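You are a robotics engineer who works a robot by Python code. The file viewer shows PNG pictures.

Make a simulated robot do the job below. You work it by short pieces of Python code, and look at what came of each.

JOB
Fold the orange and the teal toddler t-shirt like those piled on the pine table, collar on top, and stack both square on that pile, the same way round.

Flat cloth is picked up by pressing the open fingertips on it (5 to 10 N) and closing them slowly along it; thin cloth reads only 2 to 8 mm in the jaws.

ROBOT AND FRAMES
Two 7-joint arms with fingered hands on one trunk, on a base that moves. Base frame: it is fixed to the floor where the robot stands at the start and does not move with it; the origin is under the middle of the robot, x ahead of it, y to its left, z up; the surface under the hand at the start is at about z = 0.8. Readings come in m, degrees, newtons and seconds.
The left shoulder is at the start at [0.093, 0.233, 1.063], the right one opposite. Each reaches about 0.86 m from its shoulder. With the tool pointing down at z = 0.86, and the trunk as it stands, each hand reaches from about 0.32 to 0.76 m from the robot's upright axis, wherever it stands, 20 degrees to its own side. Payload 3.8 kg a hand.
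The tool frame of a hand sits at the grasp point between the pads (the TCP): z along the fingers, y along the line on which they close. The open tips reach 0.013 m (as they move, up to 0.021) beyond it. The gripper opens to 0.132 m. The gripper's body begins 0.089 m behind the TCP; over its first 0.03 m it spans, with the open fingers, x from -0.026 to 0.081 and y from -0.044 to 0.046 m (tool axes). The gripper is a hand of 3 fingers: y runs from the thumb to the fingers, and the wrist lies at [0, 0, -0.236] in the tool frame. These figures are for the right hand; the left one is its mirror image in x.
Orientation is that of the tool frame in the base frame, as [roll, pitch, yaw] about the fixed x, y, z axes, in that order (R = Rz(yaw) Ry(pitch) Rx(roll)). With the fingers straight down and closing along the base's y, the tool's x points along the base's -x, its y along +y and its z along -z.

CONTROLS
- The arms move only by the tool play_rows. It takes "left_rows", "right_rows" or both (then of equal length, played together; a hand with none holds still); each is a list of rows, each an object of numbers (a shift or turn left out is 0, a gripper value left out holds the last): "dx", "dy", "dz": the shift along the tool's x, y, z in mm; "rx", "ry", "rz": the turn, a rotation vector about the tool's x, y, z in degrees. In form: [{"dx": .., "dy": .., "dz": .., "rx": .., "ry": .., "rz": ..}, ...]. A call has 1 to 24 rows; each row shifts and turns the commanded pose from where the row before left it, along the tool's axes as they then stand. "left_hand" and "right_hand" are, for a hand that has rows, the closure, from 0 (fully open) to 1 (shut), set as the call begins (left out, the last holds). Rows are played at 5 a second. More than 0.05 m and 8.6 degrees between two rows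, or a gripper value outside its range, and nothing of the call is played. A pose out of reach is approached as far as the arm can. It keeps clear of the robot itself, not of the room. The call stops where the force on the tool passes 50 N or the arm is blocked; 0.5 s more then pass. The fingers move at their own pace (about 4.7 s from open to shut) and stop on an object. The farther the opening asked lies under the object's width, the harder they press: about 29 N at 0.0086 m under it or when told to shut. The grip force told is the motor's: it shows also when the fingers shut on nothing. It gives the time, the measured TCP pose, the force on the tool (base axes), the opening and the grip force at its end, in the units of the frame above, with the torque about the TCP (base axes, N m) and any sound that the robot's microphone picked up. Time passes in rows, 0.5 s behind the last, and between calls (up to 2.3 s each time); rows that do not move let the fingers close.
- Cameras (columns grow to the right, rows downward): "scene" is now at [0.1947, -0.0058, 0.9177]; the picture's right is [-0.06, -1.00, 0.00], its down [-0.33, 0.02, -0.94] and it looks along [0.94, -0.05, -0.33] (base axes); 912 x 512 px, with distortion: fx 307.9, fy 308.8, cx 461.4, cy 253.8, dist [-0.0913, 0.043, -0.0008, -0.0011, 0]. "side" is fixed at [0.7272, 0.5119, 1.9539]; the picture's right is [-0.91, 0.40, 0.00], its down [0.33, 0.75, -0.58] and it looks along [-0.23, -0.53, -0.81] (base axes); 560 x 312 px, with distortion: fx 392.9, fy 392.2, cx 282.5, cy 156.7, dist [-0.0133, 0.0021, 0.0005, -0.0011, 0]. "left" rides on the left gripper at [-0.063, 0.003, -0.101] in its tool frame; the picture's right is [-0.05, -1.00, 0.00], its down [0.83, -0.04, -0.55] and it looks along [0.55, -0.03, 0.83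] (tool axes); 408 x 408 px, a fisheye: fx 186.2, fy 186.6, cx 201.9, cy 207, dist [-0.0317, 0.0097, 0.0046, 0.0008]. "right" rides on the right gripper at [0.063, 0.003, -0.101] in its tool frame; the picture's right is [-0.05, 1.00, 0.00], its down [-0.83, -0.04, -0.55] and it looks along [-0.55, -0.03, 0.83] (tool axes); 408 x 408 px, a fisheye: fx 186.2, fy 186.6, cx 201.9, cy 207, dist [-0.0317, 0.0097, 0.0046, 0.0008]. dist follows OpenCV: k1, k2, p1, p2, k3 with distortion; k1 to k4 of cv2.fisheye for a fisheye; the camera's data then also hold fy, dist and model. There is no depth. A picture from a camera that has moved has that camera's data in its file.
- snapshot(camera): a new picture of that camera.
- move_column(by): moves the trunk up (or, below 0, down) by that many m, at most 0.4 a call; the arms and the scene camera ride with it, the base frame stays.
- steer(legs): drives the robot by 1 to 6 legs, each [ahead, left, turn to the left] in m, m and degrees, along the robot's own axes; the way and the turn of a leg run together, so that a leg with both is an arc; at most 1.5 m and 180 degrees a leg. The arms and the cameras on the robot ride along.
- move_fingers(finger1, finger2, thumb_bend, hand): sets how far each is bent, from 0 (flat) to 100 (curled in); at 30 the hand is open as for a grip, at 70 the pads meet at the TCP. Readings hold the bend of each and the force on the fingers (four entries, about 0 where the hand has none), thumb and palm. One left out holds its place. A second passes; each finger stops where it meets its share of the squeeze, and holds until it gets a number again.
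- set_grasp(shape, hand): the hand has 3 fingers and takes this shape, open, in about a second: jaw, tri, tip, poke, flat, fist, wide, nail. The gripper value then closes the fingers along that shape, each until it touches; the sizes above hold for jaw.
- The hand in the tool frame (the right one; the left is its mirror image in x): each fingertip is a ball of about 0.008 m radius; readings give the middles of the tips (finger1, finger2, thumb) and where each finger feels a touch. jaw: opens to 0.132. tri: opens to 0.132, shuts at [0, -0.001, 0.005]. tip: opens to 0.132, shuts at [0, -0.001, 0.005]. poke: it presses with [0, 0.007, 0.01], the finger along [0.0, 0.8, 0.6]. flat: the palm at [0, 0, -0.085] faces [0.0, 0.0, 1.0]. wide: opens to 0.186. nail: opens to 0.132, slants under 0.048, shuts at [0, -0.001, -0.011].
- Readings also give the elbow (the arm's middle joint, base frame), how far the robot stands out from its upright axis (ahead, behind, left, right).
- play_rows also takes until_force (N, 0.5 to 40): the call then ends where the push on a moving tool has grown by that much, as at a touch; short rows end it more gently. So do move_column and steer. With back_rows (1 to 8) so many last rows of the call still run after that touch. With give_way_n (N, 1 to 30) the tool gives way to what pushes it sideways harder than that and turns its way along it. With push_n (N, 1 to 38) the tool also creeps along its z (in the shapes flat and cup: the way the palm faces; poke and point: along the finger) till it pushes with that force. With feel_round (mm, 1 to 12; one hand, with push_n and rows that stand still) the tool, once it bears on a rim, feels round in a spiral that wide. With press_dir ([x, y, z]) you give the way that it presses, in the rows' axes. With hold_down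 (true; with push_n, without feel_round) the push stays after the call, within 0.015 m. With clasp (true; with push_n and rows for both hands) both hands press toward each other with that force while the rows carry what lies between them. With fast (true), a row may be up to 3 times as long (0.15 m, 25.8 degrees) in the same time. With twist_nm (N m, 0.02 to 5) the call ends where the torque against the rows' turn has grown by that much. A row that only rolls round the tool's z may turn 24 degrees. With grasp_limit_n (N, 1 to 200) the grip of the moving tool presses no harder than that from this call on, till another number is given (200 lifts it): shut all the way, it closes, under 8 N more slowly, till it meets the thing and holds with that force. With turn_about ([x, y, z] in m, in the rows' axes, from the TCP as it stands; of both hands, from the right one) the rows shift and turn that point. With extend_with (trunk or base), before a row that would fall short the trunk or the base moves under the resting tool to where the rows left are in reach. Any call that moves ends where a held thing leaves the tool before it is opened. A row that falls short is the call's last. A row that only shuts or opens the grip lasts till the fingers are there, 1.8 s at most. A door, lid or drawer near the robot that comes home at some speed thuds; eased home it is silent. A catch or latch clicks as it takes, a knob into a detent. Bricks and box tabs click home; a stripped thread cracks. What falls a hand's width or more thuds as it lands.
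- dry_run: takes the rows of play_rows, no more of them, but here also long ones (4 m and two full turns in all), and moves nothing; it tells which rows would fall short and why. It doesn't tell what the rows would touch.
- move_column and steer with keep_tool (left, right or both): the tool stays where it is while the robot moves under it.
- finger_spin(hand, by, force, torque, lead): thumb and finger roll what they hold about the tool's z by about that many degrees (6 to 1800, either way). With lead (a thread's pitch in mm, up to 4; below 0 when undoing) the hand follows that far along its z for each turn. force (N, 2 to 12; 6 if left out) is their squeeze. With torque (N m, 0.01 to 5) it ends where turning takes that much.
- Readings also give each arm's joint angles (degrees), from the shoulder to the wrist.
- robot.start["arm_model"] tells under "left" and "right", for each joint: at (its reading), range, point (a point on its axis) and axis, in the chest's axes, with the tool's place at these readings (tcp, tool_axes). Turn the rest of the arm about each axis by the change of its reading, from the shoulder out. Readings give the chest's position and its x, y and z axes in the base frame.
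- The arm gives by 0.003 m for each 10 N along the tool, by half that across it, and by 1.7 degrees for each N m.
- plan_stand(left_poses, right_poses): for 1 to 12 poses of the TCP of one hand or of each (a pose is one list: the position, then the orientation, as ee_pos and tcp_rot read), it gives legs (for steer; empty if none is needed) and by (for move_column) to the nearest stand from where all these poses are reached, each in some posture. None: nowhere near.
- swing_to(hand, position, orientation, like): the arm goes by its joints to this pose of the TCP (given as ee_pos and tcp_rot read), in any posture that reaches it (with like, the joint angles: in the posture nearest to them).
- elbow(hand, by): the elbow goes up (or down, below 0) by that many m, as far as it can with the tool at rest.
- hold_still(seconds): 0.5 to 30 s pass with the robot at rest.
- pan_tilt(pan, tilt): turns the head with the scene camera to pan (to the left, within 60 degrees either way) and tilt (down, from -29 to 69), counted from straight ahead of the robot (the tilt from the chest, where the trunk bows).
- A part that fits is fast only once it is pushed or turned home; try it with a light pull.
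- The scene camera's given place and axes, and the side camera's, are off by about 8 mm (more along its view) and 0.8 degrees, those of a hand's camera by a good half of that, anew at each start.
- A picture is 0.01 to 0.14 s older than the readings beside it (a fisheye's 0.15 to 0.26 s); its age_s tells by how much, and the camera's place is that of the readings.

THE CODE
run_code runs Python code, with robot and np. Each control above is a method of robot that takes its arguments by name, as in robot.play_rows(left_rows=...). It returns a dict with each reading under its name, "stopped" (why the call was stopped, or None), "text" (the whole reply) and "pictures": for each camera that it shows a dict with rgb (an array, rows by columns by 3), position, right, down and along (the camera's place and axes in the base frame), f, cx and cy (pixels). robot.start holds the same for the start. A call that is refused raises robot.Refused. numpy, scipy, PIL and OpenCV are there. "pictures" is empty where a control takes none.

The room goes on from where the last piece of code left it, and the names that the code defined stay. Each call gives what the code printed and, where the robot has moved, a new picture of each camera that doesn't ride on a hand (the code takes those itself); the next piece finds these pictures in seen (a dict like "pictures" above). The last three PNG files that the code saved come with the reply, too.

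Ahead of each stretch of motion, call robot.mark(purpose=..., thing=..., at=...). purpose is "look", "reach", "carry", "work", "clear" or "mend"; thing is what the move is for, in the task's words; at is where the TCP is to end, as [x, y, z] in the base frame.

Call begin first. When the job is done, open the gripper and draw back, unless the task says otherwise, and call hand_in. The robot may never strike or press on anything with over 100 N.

Request:
begin()

```text
The code runs in /workdir/runs/start0.
clock: 0.0
left_ee_pos: [0.3393, 0.1473, 0.9976]
left_tcp_rot: [-179.9, -0.5, 179.7]
left_ft_force: [0.0, 0.0, 0.0]
left_wrist_torque: [0.0, 0.0, 0.0]
left_finger_gap: 0.1319
left_grasp_force: 0.1
left_shape: jaw
left_bend: [30.0, 30.0, 30.0]
left_finger forces: [0.1, 0.0, 0.1, 0.0, 0.0, 0.1]
left_fingertips: [[-0.0123, 0.0752, 0.0042], [0.012, 0.0742, 0.0048], [0.0005, -0.0744, 0.0044]]
left_joint angles: [130.2, 74.9, -62.1, 130.6, -57.2, 97.9, -0.7]
left_elbow: [0.314, 0.4399, 1.1771]
right_ee_pos: [0.3283, -0.1799, 1.0473]
right_tcp_rot: [179.9, 0.5, 179.9]
right_ft_force: [0.0, 0.0, 0.0]
right_wrist_torque: [0.0, 0.0, 0.0]
right_finger_gap: 0.1319
right_grasp_force: 0.0
right_shape: jaw
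right_bend: [30.0, 30.0, 30.0]
right_finger forces: [0.1, 0.0, 0.0, 0.0, 0.0, 0.0]
right_fingertips: [[0.0113, 0.0742, 0.0052], [-0.012, 0.074, 0.0053], [-0.0001, -0.0747, 0.0037]]
right_joint angles: [147.6, 83.9, -74.4, 128.6, 131.0, -98.7, -9.0]
right_elbow: [0.2588, -0.4638, 1.218]
trunk travel left (down, up): [-0.353, 0.128]
robot x, y, heading: [-0.005, -0.0005, -0.1]
stands out: [0.43, 0.28, 0.51, 0.53]
chest position: [0.0461, 0.0001, 1.0521]
chest axes: [[0.8762, 0.0, -0.4819], [0.0, 1.0, 0.0], [0.4819, 0.0, 0.8762]]
head pan, tilt: [-3.2, 19.3]
at 0 s; pictures: scene, side
```

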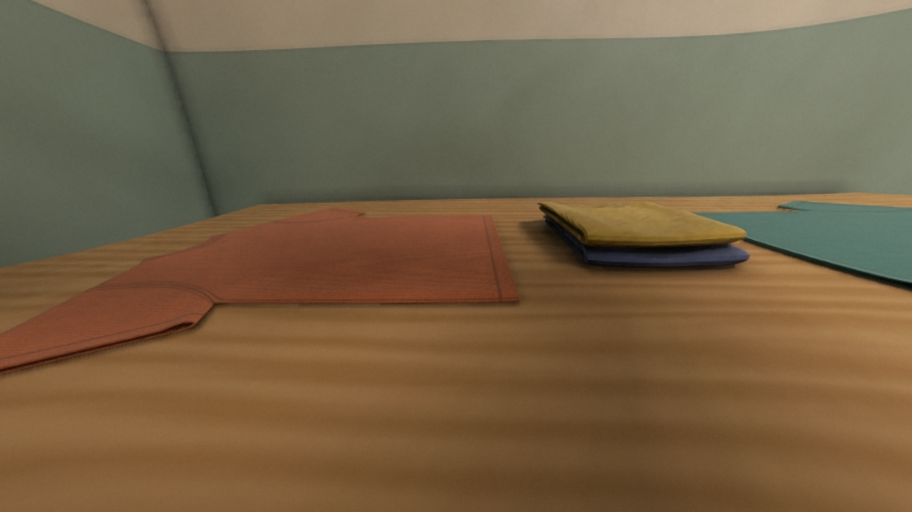

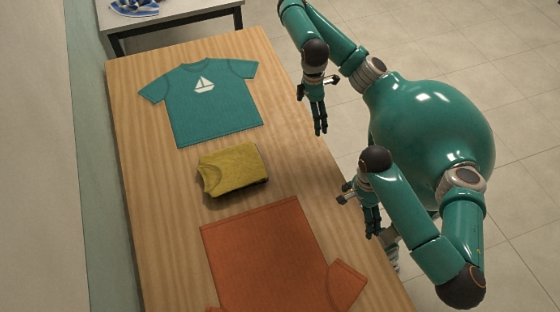

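```python
import cv2, os
from PIL import Image
print(robot.start.keys())
print({k:(type(v)) for k,v in robot.start.items()})
P={}
for c in ['scene','side','left','right']:
    r=robot.snapshot(camera=c)
    print(r.keys() if c=='scene' else '')
    p=r['pictures'][c]
    P[c]=p
    print(c,{k:v for k,v in p.items() if k!='rgb'})
Image.fromarray(P['side']['rgb']).resize((1680,936),Image.LANCZOS).save('side.png')
Image.fromarray(np.hstack([P['left']['rgb'],P['right']['rgb']])).resize((1632,816),Image.LANCZOS).save('hands.png')
Image.fromarray(P['scene']['rgb']).resize((1824,1024),Image.LANCZOS).save('scene.png')
print(robot.start['arm_model'])
```

```text
dict_keys(['stopped', 'text', 'clock', 'left_ee_pos', 'left_tcp_rot', 'left_ft_force', 'left_wrist_torque', 'left_finger_gap', 'left_grasp_force', 'left_shape', 'left_bend', 'left_finger forces', 'left_fingertips', 'left_joint angles', 'left_elbow', 'right_ee_pos', 'right_tcp_rot', 'right_ft_force', 'right_wrist_torque', 'right_finger_gap', 'right_grasp_force', 'right_shape', 'right_bend', 'right_finger forces', 'right_fingertips', 'right_joint angles', 'right_elbow', 'trunk travel left (down, up)', 'robot x, y, heading', 'stands out', 'chest position', 'chest axes', 'head pan, tilt', 'pictures', 'arm_model'])
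{'stopped': <class 'NoneType'>, 'text': <class 'str'>, 'clock': <class 'float'>, 'left_ee_pos': <class 'list'>, 'left_tcp_rot': <class 'list'>, 'left_ft_force': <class 'list'>, 'left_wrist_torque': <class 'list'>, 'left_finger_gap': <class 'float'>, 'left_grasp_force': <class 'float'>, 'left_shape': <class 'str'>, 'left_bend': <class 'list'>, 'left_finger forces': <class 'list'>, 'left_fingertips': <class 'list'>, 'left_joint angles': <class 'list'>, 'left_elbow': <class 'list'>, 'right_ee_pos': <class 'list'>, 'right_tcp_rot': <class 'list'>, 'right_ft_force': <class 'list'>, 'right_wrist_torque': <class 'list'>, 'right_finger_gap': <class 'float'>, 'right_grasp_force': <class 'float'>, 'right_shape': <class 'str'>, 'right_bend': <class 'list'>, 'right_finger forces': <class 'list'>, 'right_fingertips': <class 'list'>, 'right_joint angles': <class 'list'>, 'right_elbow': <class 'list'>, 'trunk travel left (down, up)': <class 'list'>, 'robot x, y, heading': <class 'list'>, 'stands out': <class 'list'>, 'chest position': <class 'list'>, 'chest axes': <class 'list'>, 'head pan, tilt': <class 'list'>, 'pictures': <class 'dict'>, 'arm_model': <class 'dict'>}
dict_keys(['stopped', 'text', 'taken', 'pictures'])
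scene {'position': array([ 0.1947, -0.0058,  0.9177]), 'right': array([-0.0562, -0.9984,  0.    ]), 'down': array([-0.3299,  0.0186, -0.9438]), 'along': array([ 0.9424, -0.053 , -0.3304]), 'f': 307.9, 'cx': 461.4, 'cy': 253.8, 'fy': 308.8, 'dist': array([-0.0913,  0.043 , -0.0008, -0.0011,  0.    ]), 'model': 'radial', 'age_s': 0.048}

side {'position': array([0.7272, 0.5119, 1.9539]), 'right': array([-0.9147,  0.4041,  0.    ]), 'down': array([ 0.3293,  0.7454, -0.5796]), 'along': array([-0.2342, -0.5301, -0.8149]), 'f': 392.9, 'cx': 282.5, 'cy': 156.7, 'fy': 392.2, 'dist': array([-0.0133,  0.0021,  0.0005, -0.0011,  0.    ]), 'model': 'radial', 'age_s': 0.062}

left {'position': array([0.4022, 0.1495, 1.0974]), 'right': array([ 0.0463, -0.999 ,  0.0022]), 'down': array([-0.8264, -0.0371,  0.5618]), 'along': array([-0.5611, -0.0278, -0.8272]), 'f': 186.2, 'cx': 201.9, 'cy': 207.0, 'fy': 186.6, 'dist': array([-0.0317,  0.0097,  0.0046,  0.0008]), 'model': 'fisheye', 'age_s': 0.174}

right {'position': array([ 0.2647, -0.1771,  1.1464]), 'right': array([0.0538, 0.9986, 0.0028]), 'down': array([ 0.8257, -0.0461,  0.5622]), 'along': array([ 0.5616, -0.0281, -0.8269]), 'f': 186.2, 'cx': 201.9, 'cy': 207.0, 'fy': 186.6, 'dist': array([-0.0317,  0.0097,  0.0046,  0.0008]), 'model': 'fisheye', 'age_s': 0.189}
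{'left': {'at': [130.19, 74.95, -62.08, 130.65, -57.16, 97.93, -0.67], 'range': [[-66.0, 170.0], [-23.0, 147.0], [-147.0, 147.0], [2.0, 144.0], [-164.0, 164.0], [-115.0, 115.0], [-172.0, 172.0]], 'point': [[0.02, 0.1739, 0.0], [0.0356, 0.233, 0.0321], [0.075, 0.3013, 0.0881], [0.1749, 0.44, 0.2383], [0.1834, 0.3481, 0.2761], [0.1709, 0.1478, 0.3016], [0.197, 0.1476, 0.2532]], 'axis': [[0.0, -0.9553, -0.2955], [-0.6454, -0.2257, 0.7298], [-0.4075, -0.7063, -0.5789], [0.8728, -0.1147, -0.4745], [0.0616, 0.9901, -0.1261], [0.8801, 0.0057, 0.4747], [-0.4748, 0.0024, 0.8801]], 'slides': [False, False, False, False, False, False, False], 'tcp': [0.2831, 0.1472, 0.0936], 'tool_axes': [[-0.8801, 0.0059, -0.4748], [0.0063, 1.0, 0.0007], [0.4748, -0.0024, -0.8801]]}, 'right': {'at': [147.64, 83.92, -74.45, 128.56, 131.0, -98.65, -8.97], 'range': [[-66.0, 170.0], [-23.0, 147.0], [-147.0, 147.0], [2.0, 144.0], [-164.0, 164.0], [-115.0, 115.0], [-172.0, 172.0]], 'point': [[0.02, -0.1739, 0.0], [0.0309, -0.2318, 0.0359], [0.0514, -0.3071, 0.093], [0.1064, -0.4644, 0.2481], [0.1217, -0.378, 0.2954], [0.1342, -0.1805, 0.3378], [0.1611, -0.1803, 0.2898]], 'axis': [[0.0, -0.9553, 0.2955], [0.8447, -0.1582, -0.5113], [0.2114, -0.7791, 0.5902], [-0.9456, -0.0103, 0.3251], [0.0616, 0.9758, 0.2099], [0.8615, -0.1581, 0.4826], [0.4891, 0.0025, -0.8722]], 'slides': [False, False, False, False, False, False, False], 'tcp': [0.2498, -0.1799, 0.1317], 'tool_axes': [[-0.8722, 0.0022, -0.4891], [0.0007, 1.0, 0.0033], [0.4891, 0.0025, -0.8722]]}}
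at 0 s; pictures: side.png, hands.png, scene.png
```

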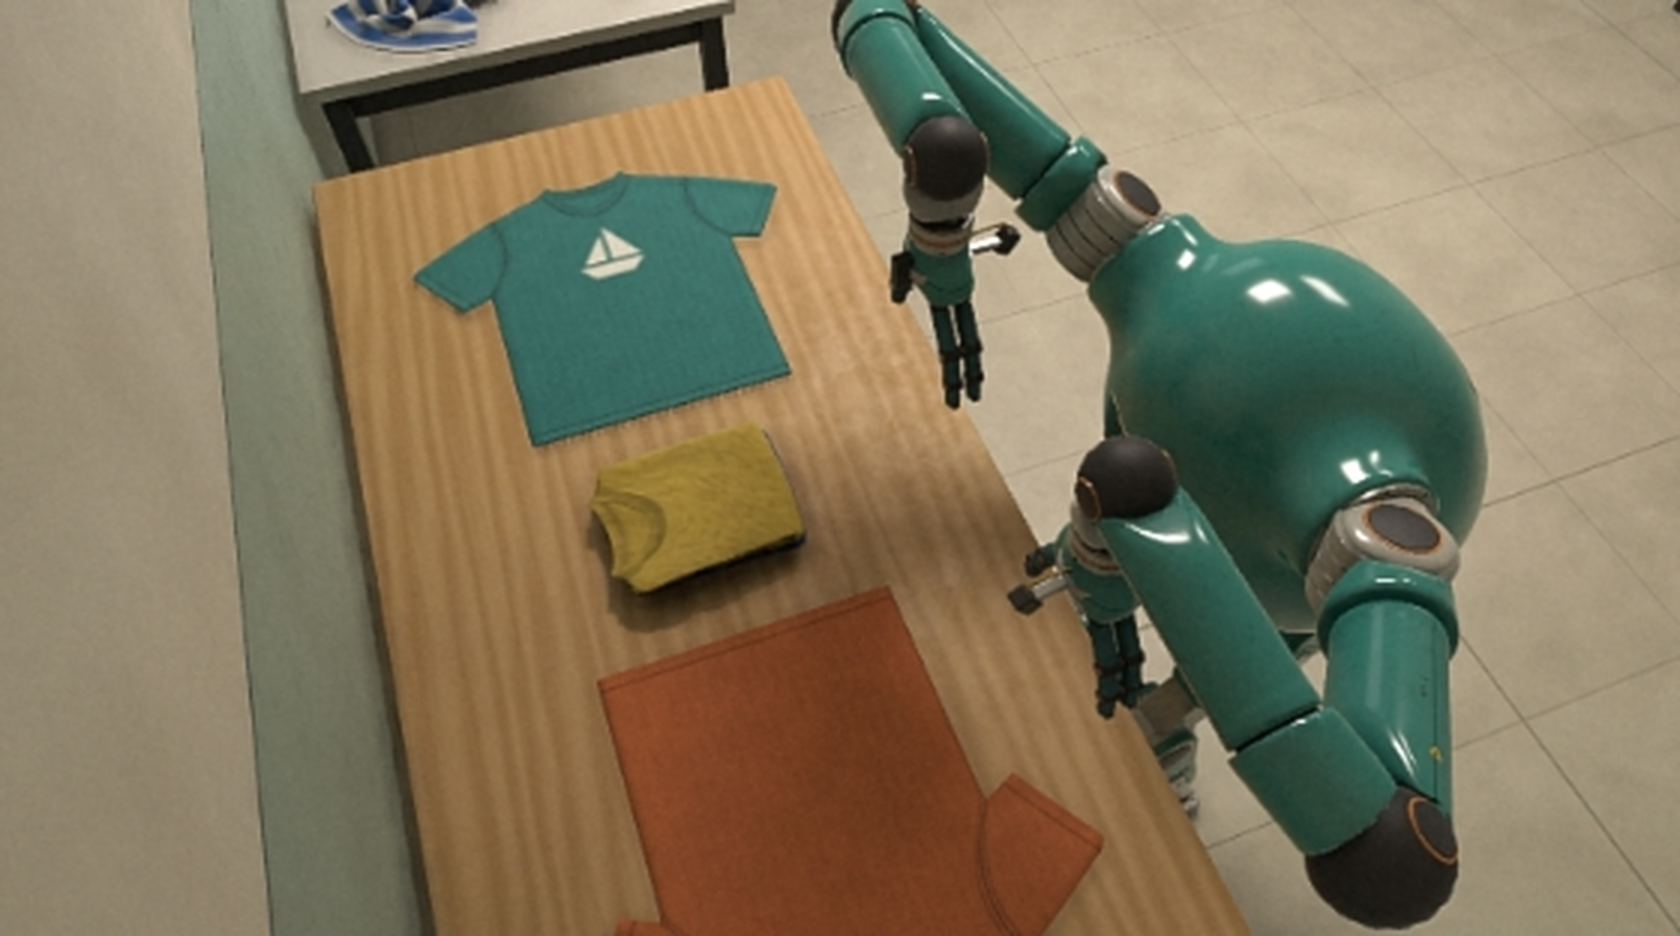

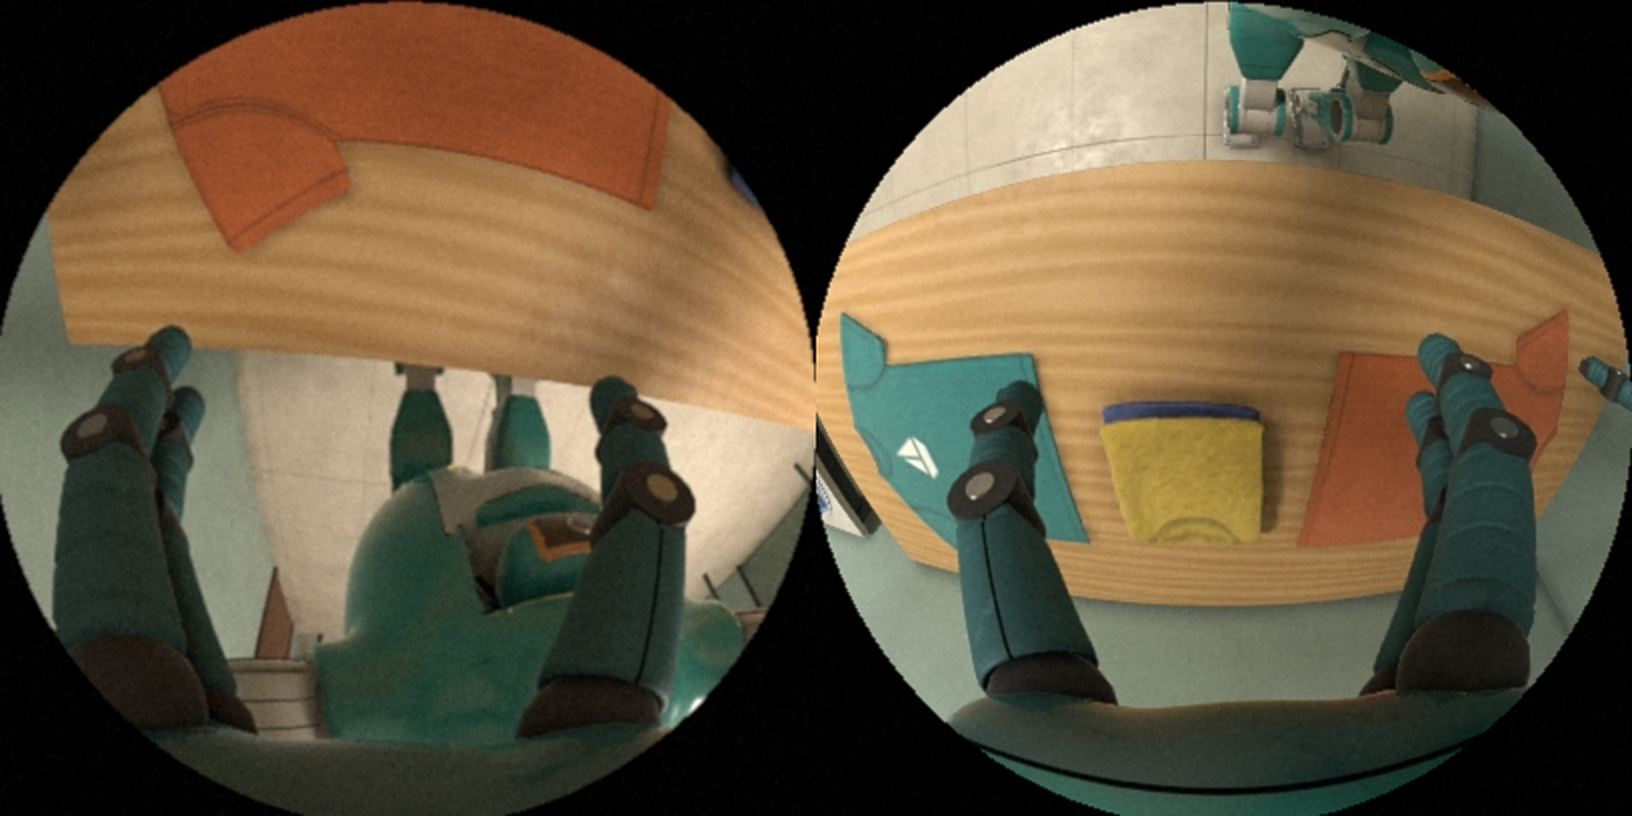

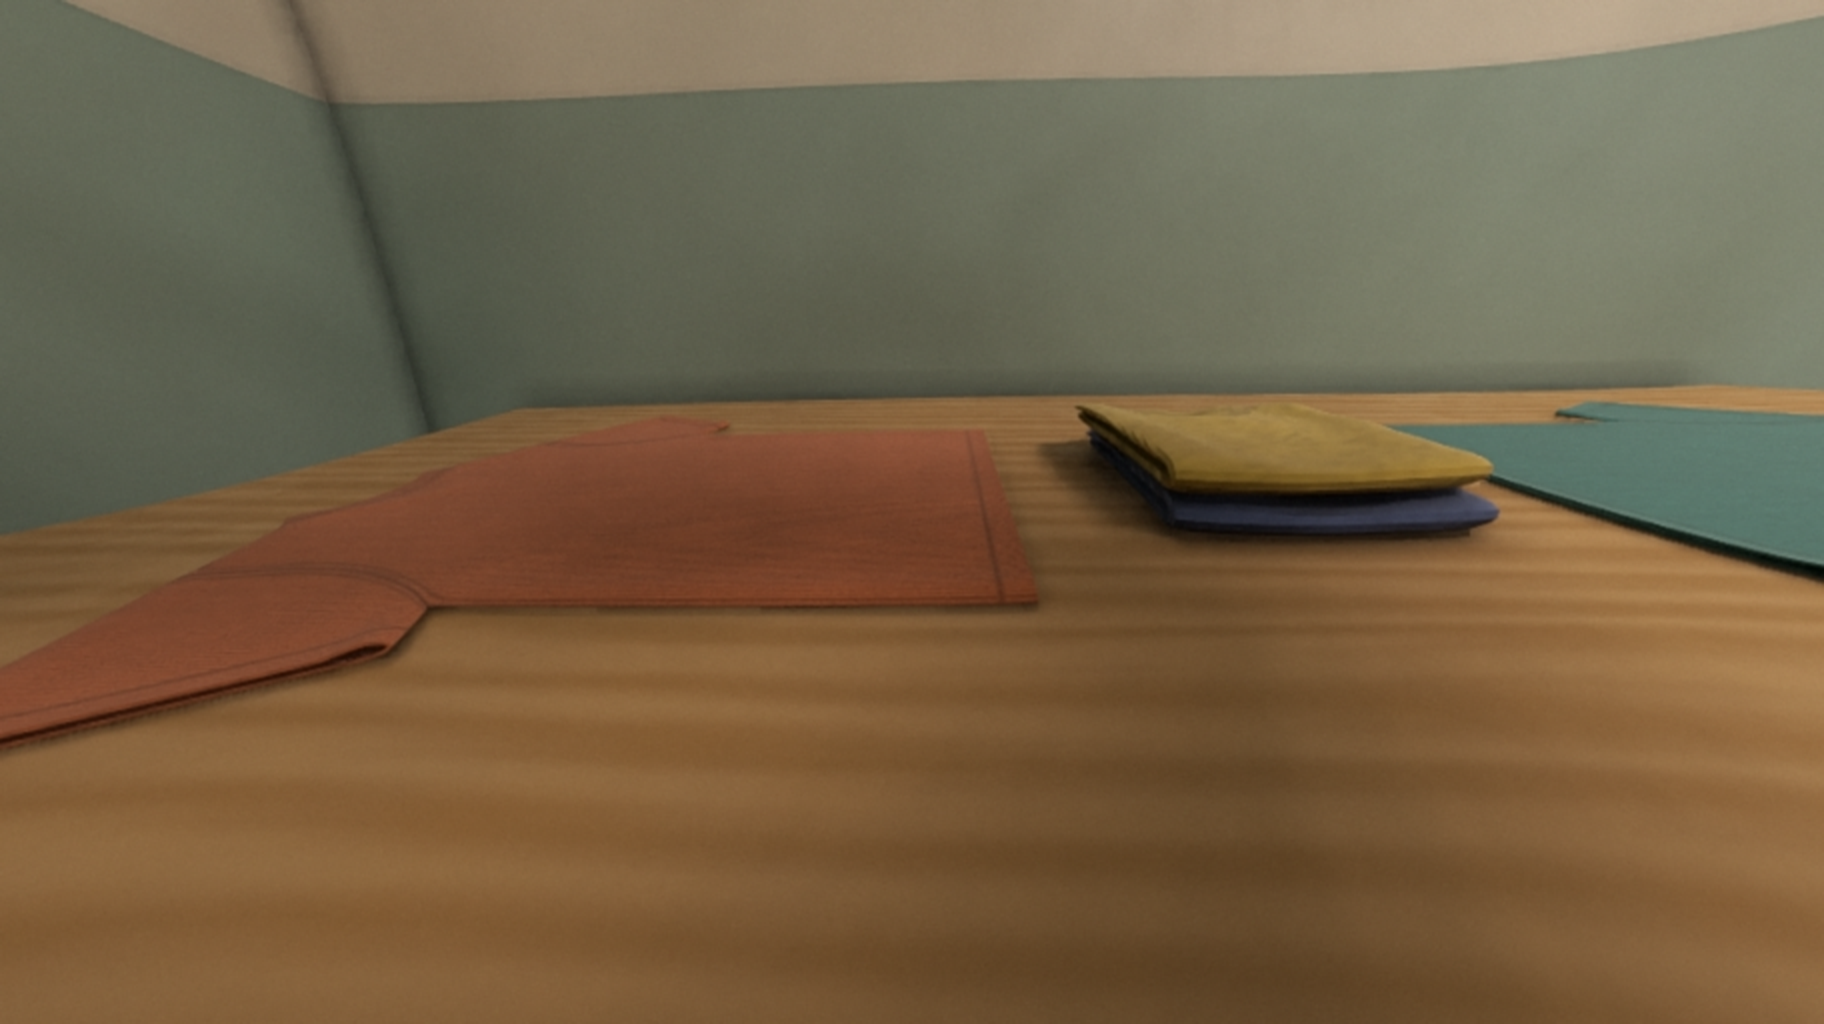

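```python
from scipy.spatial.transform import Rotation as Rot
def proj(p,X):
    X=np.asarray(X,float); sh=X.shape[:-1]; X=X.reshape(-1,3)-np.asarray(p['position'])
    x=X@np.asarray(p['right']); y=X@np.asarray(p['down']); z=X@np.asarray(p['along'])
    d=p['dist']
    if p['model']=='fisheye':
        r=np.hypot(x,y); th=np.arctan2(r,z)
        td=th*(1+d[0]*th**2+d[1]*th**4+d[2]*th**6+d[3]*th**8)
        u=td*x/np.maximum(r,1e-9); v=td*y/np.maximum(r,1e-9)
        bad=th>1.15
    else:
        bad=z<1e-3; z=np.where(bad,1,z)
        a=x/z;b=y/z;r2=a*a+b*b
        k=1+d[0]*r2+d[1]*r2**2+d[4]*r2**3
        u=a*k+2*d[2]*a*b+d[3]*(r2+2*a*a); v=b*k+d[2]*(r2+2*b*b)+2*d[3]*a*b
        bad|=r2>4
    uv=np.stack([p['f']*u+p['cx'],p['fy']*v+p['cy']],-1); uv[bad]=-1000
    return uv.reshape(sh+(2,))
def ray(p,uv):
    K=np.array([[p['f'],0,p['cx']],[0,p['fy'],p['cy']],[0,0,1.]])
    pts=np.array(uv,float).reshape(-1,1,2)
    if p['model']=='fisheye': n=cv2.fisheye.undistortPoints(pts,K,np.array(p['dist'],float))
    else: n=cv2.undistortPointsIter(pts,K,np.array(p['dist'],float),None,None,(3,100,1e-9))
    n=n.reshape(-1,2)
    D=n[:,:1]*np.asarray(p['right'])+n[:,1:]*np.asarray(p['down'])+np.asarray(p['along'])
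    return D/np.linalg.norm(D,axis=1,keepdims=True)
def onz(p,uv,z=0.8):
    D=ray(p,uv);o=np.asarray(p['position'])
    return o+D*((z-o[2])/D[:,2])[:,None]
def tri(obs):
    A=np.zeros((3,3));b=np.zeros(3)
    for p,uv in obs:
        d=ray(p,[uv])[0];M=np.eye(3)-np.outer(d,d);A+=M;b+=M@np.asarray(p['position'])
    X=np.linalg.solve(A,b)
    return X,[float(np.linalg.norm((np.eye(3)-np.outer(ray(p,[uv])[0],ray(p,[uv])[0]))@(X-p['position']))) for p,uv in obs]
def ortho(p,z=0.8,xr=(0.15,0.95),yr=(-1.0,0.7),s=1000,grid=0.1):
    # picture: up = +x, left = +y
    xs=np.arange(xr[1],xr[0],-1/s); ys=np.arange(yr[1],yr[0],-1/s)
    Y,Xg=np.meshgrid(ys,xs)
    uv=proj(p,np.stack([Xg,Y,np.full_like(Xg,z)],-1)).astype(np.float32)
    im=cv2.remap(p['rgb'],uv[...,0],uv[...,1],cv2.INTER_CUBIC).copy()
    if grid:
        ov=im.copy()
        for x in np.arange(np.ceil(xr[0]/grid)*grid,xr[1],grid):
            r=int(round((xr[1]-x)*s));cv2.line(ov,(0,r),(im.shape[1],r),(255,255,255),1);cv2.putText(im,'%.2f'%x,(2,r-2),0,0.45,(255,255,0),1);cv2.putText(ov,'%.2f'%x,(2,r-2),0,0.45,(255,255,0),1)
        for y in np.arange(np.ceil(yr[0]/grid)*grid,yr[1],grid):
            c=int(round((yr[1]-y)*s));cv2.line(ov,(c,0),(c,im.shape[0]),(255,255,255),1);cv2.putText(im,'%.2f'%y,(c+2,12),0,0.45,(255,255,0),1);cv2.putText(ov,'%.2f'%y,(c+2,12),0,0.45,(255,255,0),1)
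        im=cv2.addWeighted(im,0.7,ov,0.3,0)
    return im
def save(im,n): Image.fromarray(im).save(n)
P0=dict(P)
save(ortho(P['side']),'o1.png'); save(ortho(P['right']),'o2.png'); save(np.vstack([ortho(P['left']),ortho(P['scene'])]),'o3.png')
```

```text
at 0 s; pictures: o1.png, o2.png, o3.png
```

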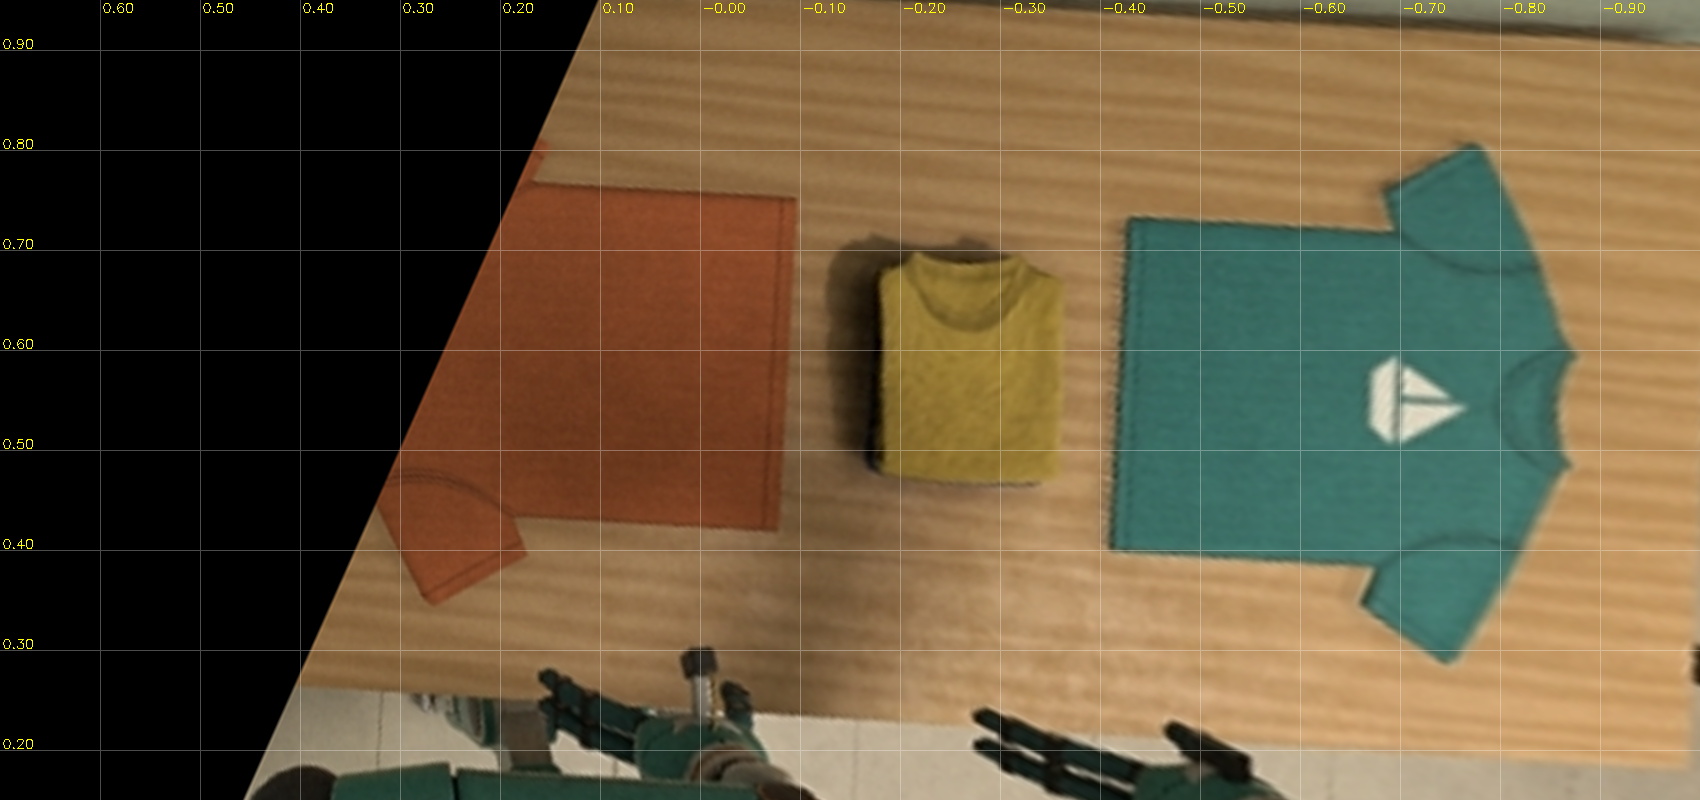

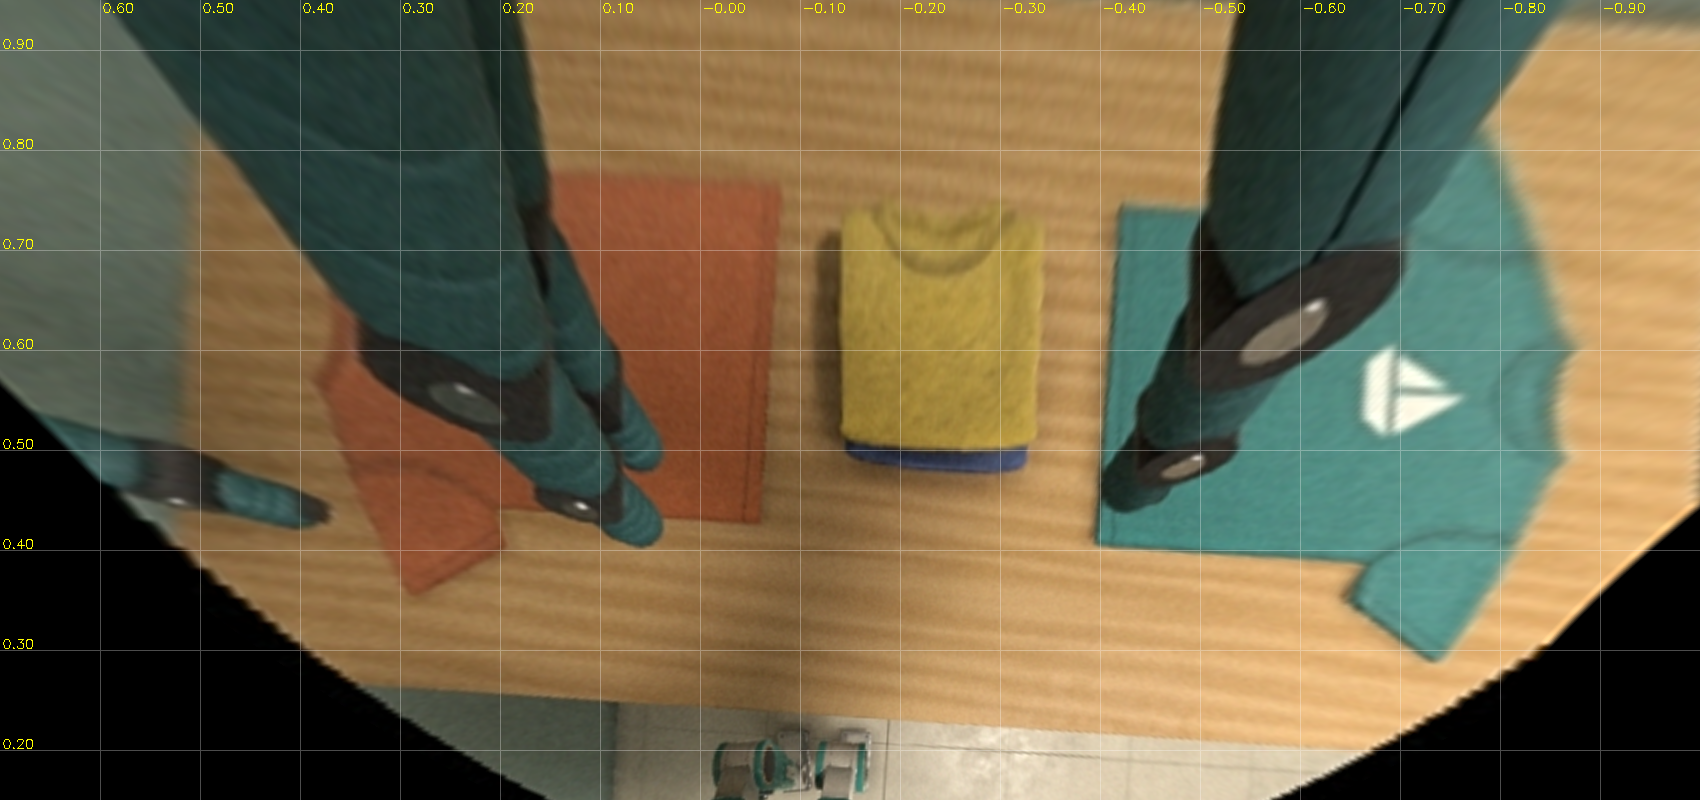

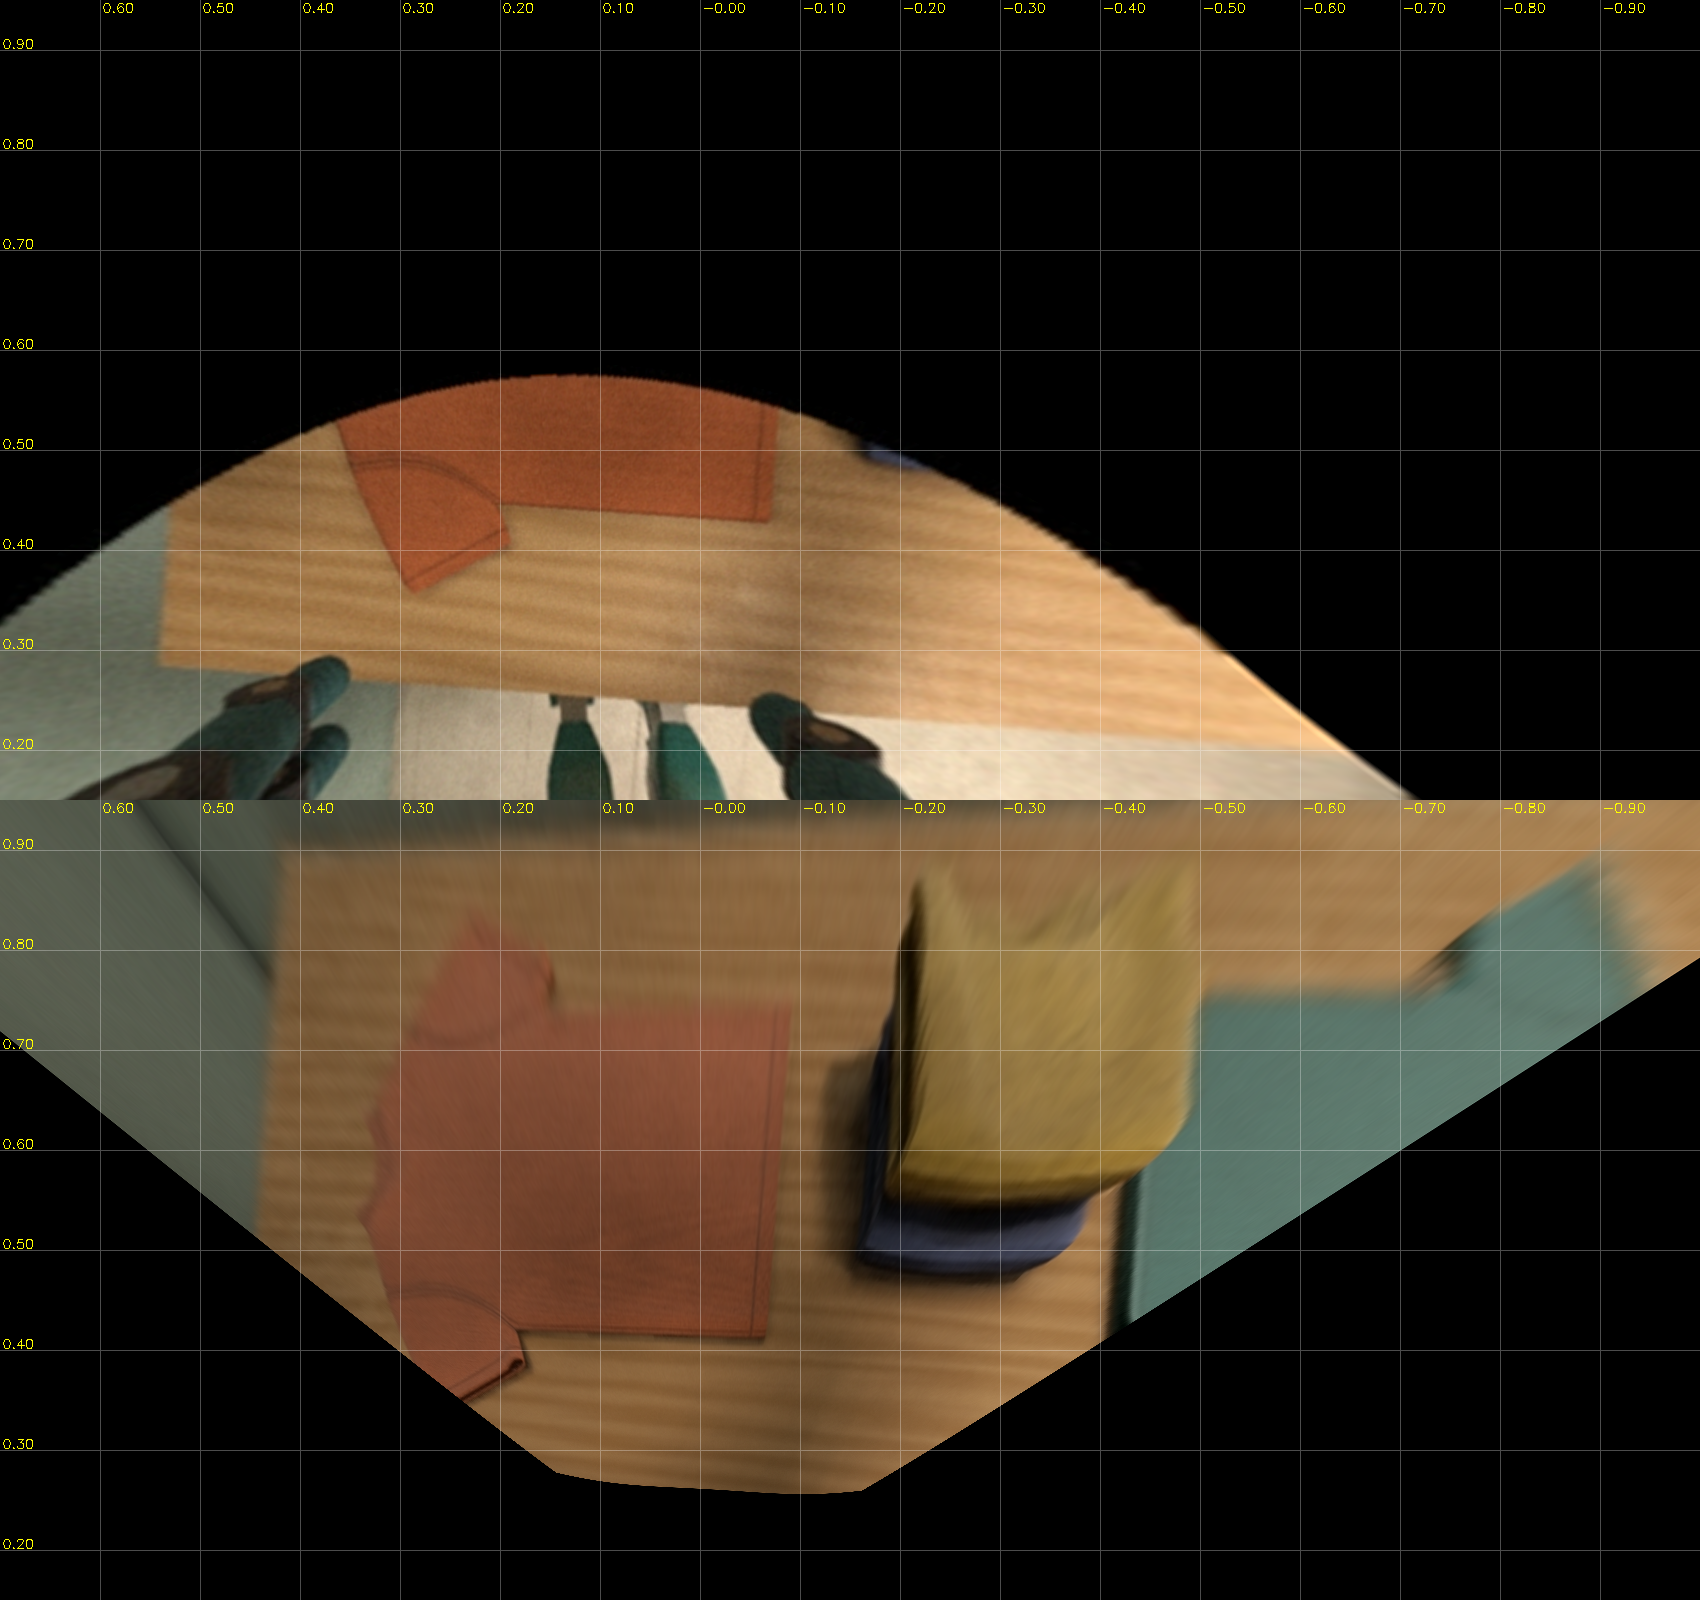

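```python
def Rz(a): return Rot.from_euler('z',a,degrees=True).as_matrix()
def Ry(a): return Rot.from_euler('y',a,degrees=True).as_matrix()
def Rx(a): return Rot.from_euler('x',a,degrees=True).as_matrix()
RD=np.diag([-1.,1,-1])
def rpy(R): return Rot.from_matrix(R).as_euler('xyz',degrees=True).tolist()
def pose(p,R): return [float(v) for v in p]+rpy(R)
RB=Rz(90-3.4)@RD
print(RB.round(2))
for L,R_ in [([[0.38,0.28,0.812]],[[0.445,-0.05,0.812]]),([[0.85,0.25,0.812]],[[0.75,-0.07,0.812]]),([[0.85,0.25,0.812],[0.38,0.28,0.812]],[[0.75,-0.07,0.812],[0.445,-0.05,0.812]]),([[0.80,0.25,0.812]],[[0.75,-0.07,0.812]]),([[0.90,0.25,0.812]],[[0.75,-0.07,0.812]]),([[0.95,0.25,0.812]],[[0.75,-0.07,0.812]])]:
    r=robot.plan_stand(left_poses=[pose(p,RB) for p in L],right_poses=[pose(p,RB) for p in R_])
    print(L,R_,r['text'] if isinstance(r,dict) else r)
def crop(p,x0,y0,x1,y1,k=6): return cv2.resize(p['rgb'][y0:y1,x0:x1],None,fx=k,fy=k,interpolation=cv2.INTER_CUBIC)
def avgsnap(c,n=4):
    ps=[robot.snapshot(camera=c)['pictures'][c] for i in range(n)]
    p=dict(ps[-1]); p['rgb']=np.mean([q['rgb'].astype(float) for q in ps],0).round().astype(np.uint8); return p
def gam(im,g=0.6): return (255*(im/255.)**g).astype(np.uint8)
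save(gam(crop(P['scene'],510,180,780,290)),'a.png')
save(gam(crop(P['left'],120,150,408,400,5)),'b.png')
save(gam(crop(P['right'],150,0,350,110,7)),'c.png')
```

```text
[[-0.06 -1.    0.  ]
 [-1.    0.06  0.  ]
 [ 0.    0.   -1.  ]]
[[0.38, 0.28, 0.812]] [[0.445, -0.05, 0.812]] legs: []
by: 0.0
[[0.85, 0.25, 0.812]] [[0.75, -0.07, 0.812]] legs: None
by: None
[[0.85, 0.25, 0.812], [0.38, 0.28, 0.812]] [[0.75, -0.07, 0.812], [0.445, -0.05, 0.812]] legs: None
by: None
[[0.8, 0.25, 0.812]] [[0.75, -0.07, 0.812]] legs: None
by: None
[[0.9, 0.25, 0.812]] [[0.75, -0.07, 0.812]] legs: None
by: None
[[0.95, 0.25, 0.812]] [[0.75, -0.07, 0.812]] legs: None
by: None
at 0 s; pictures: scene, side, a.png, b.png, c.png
```

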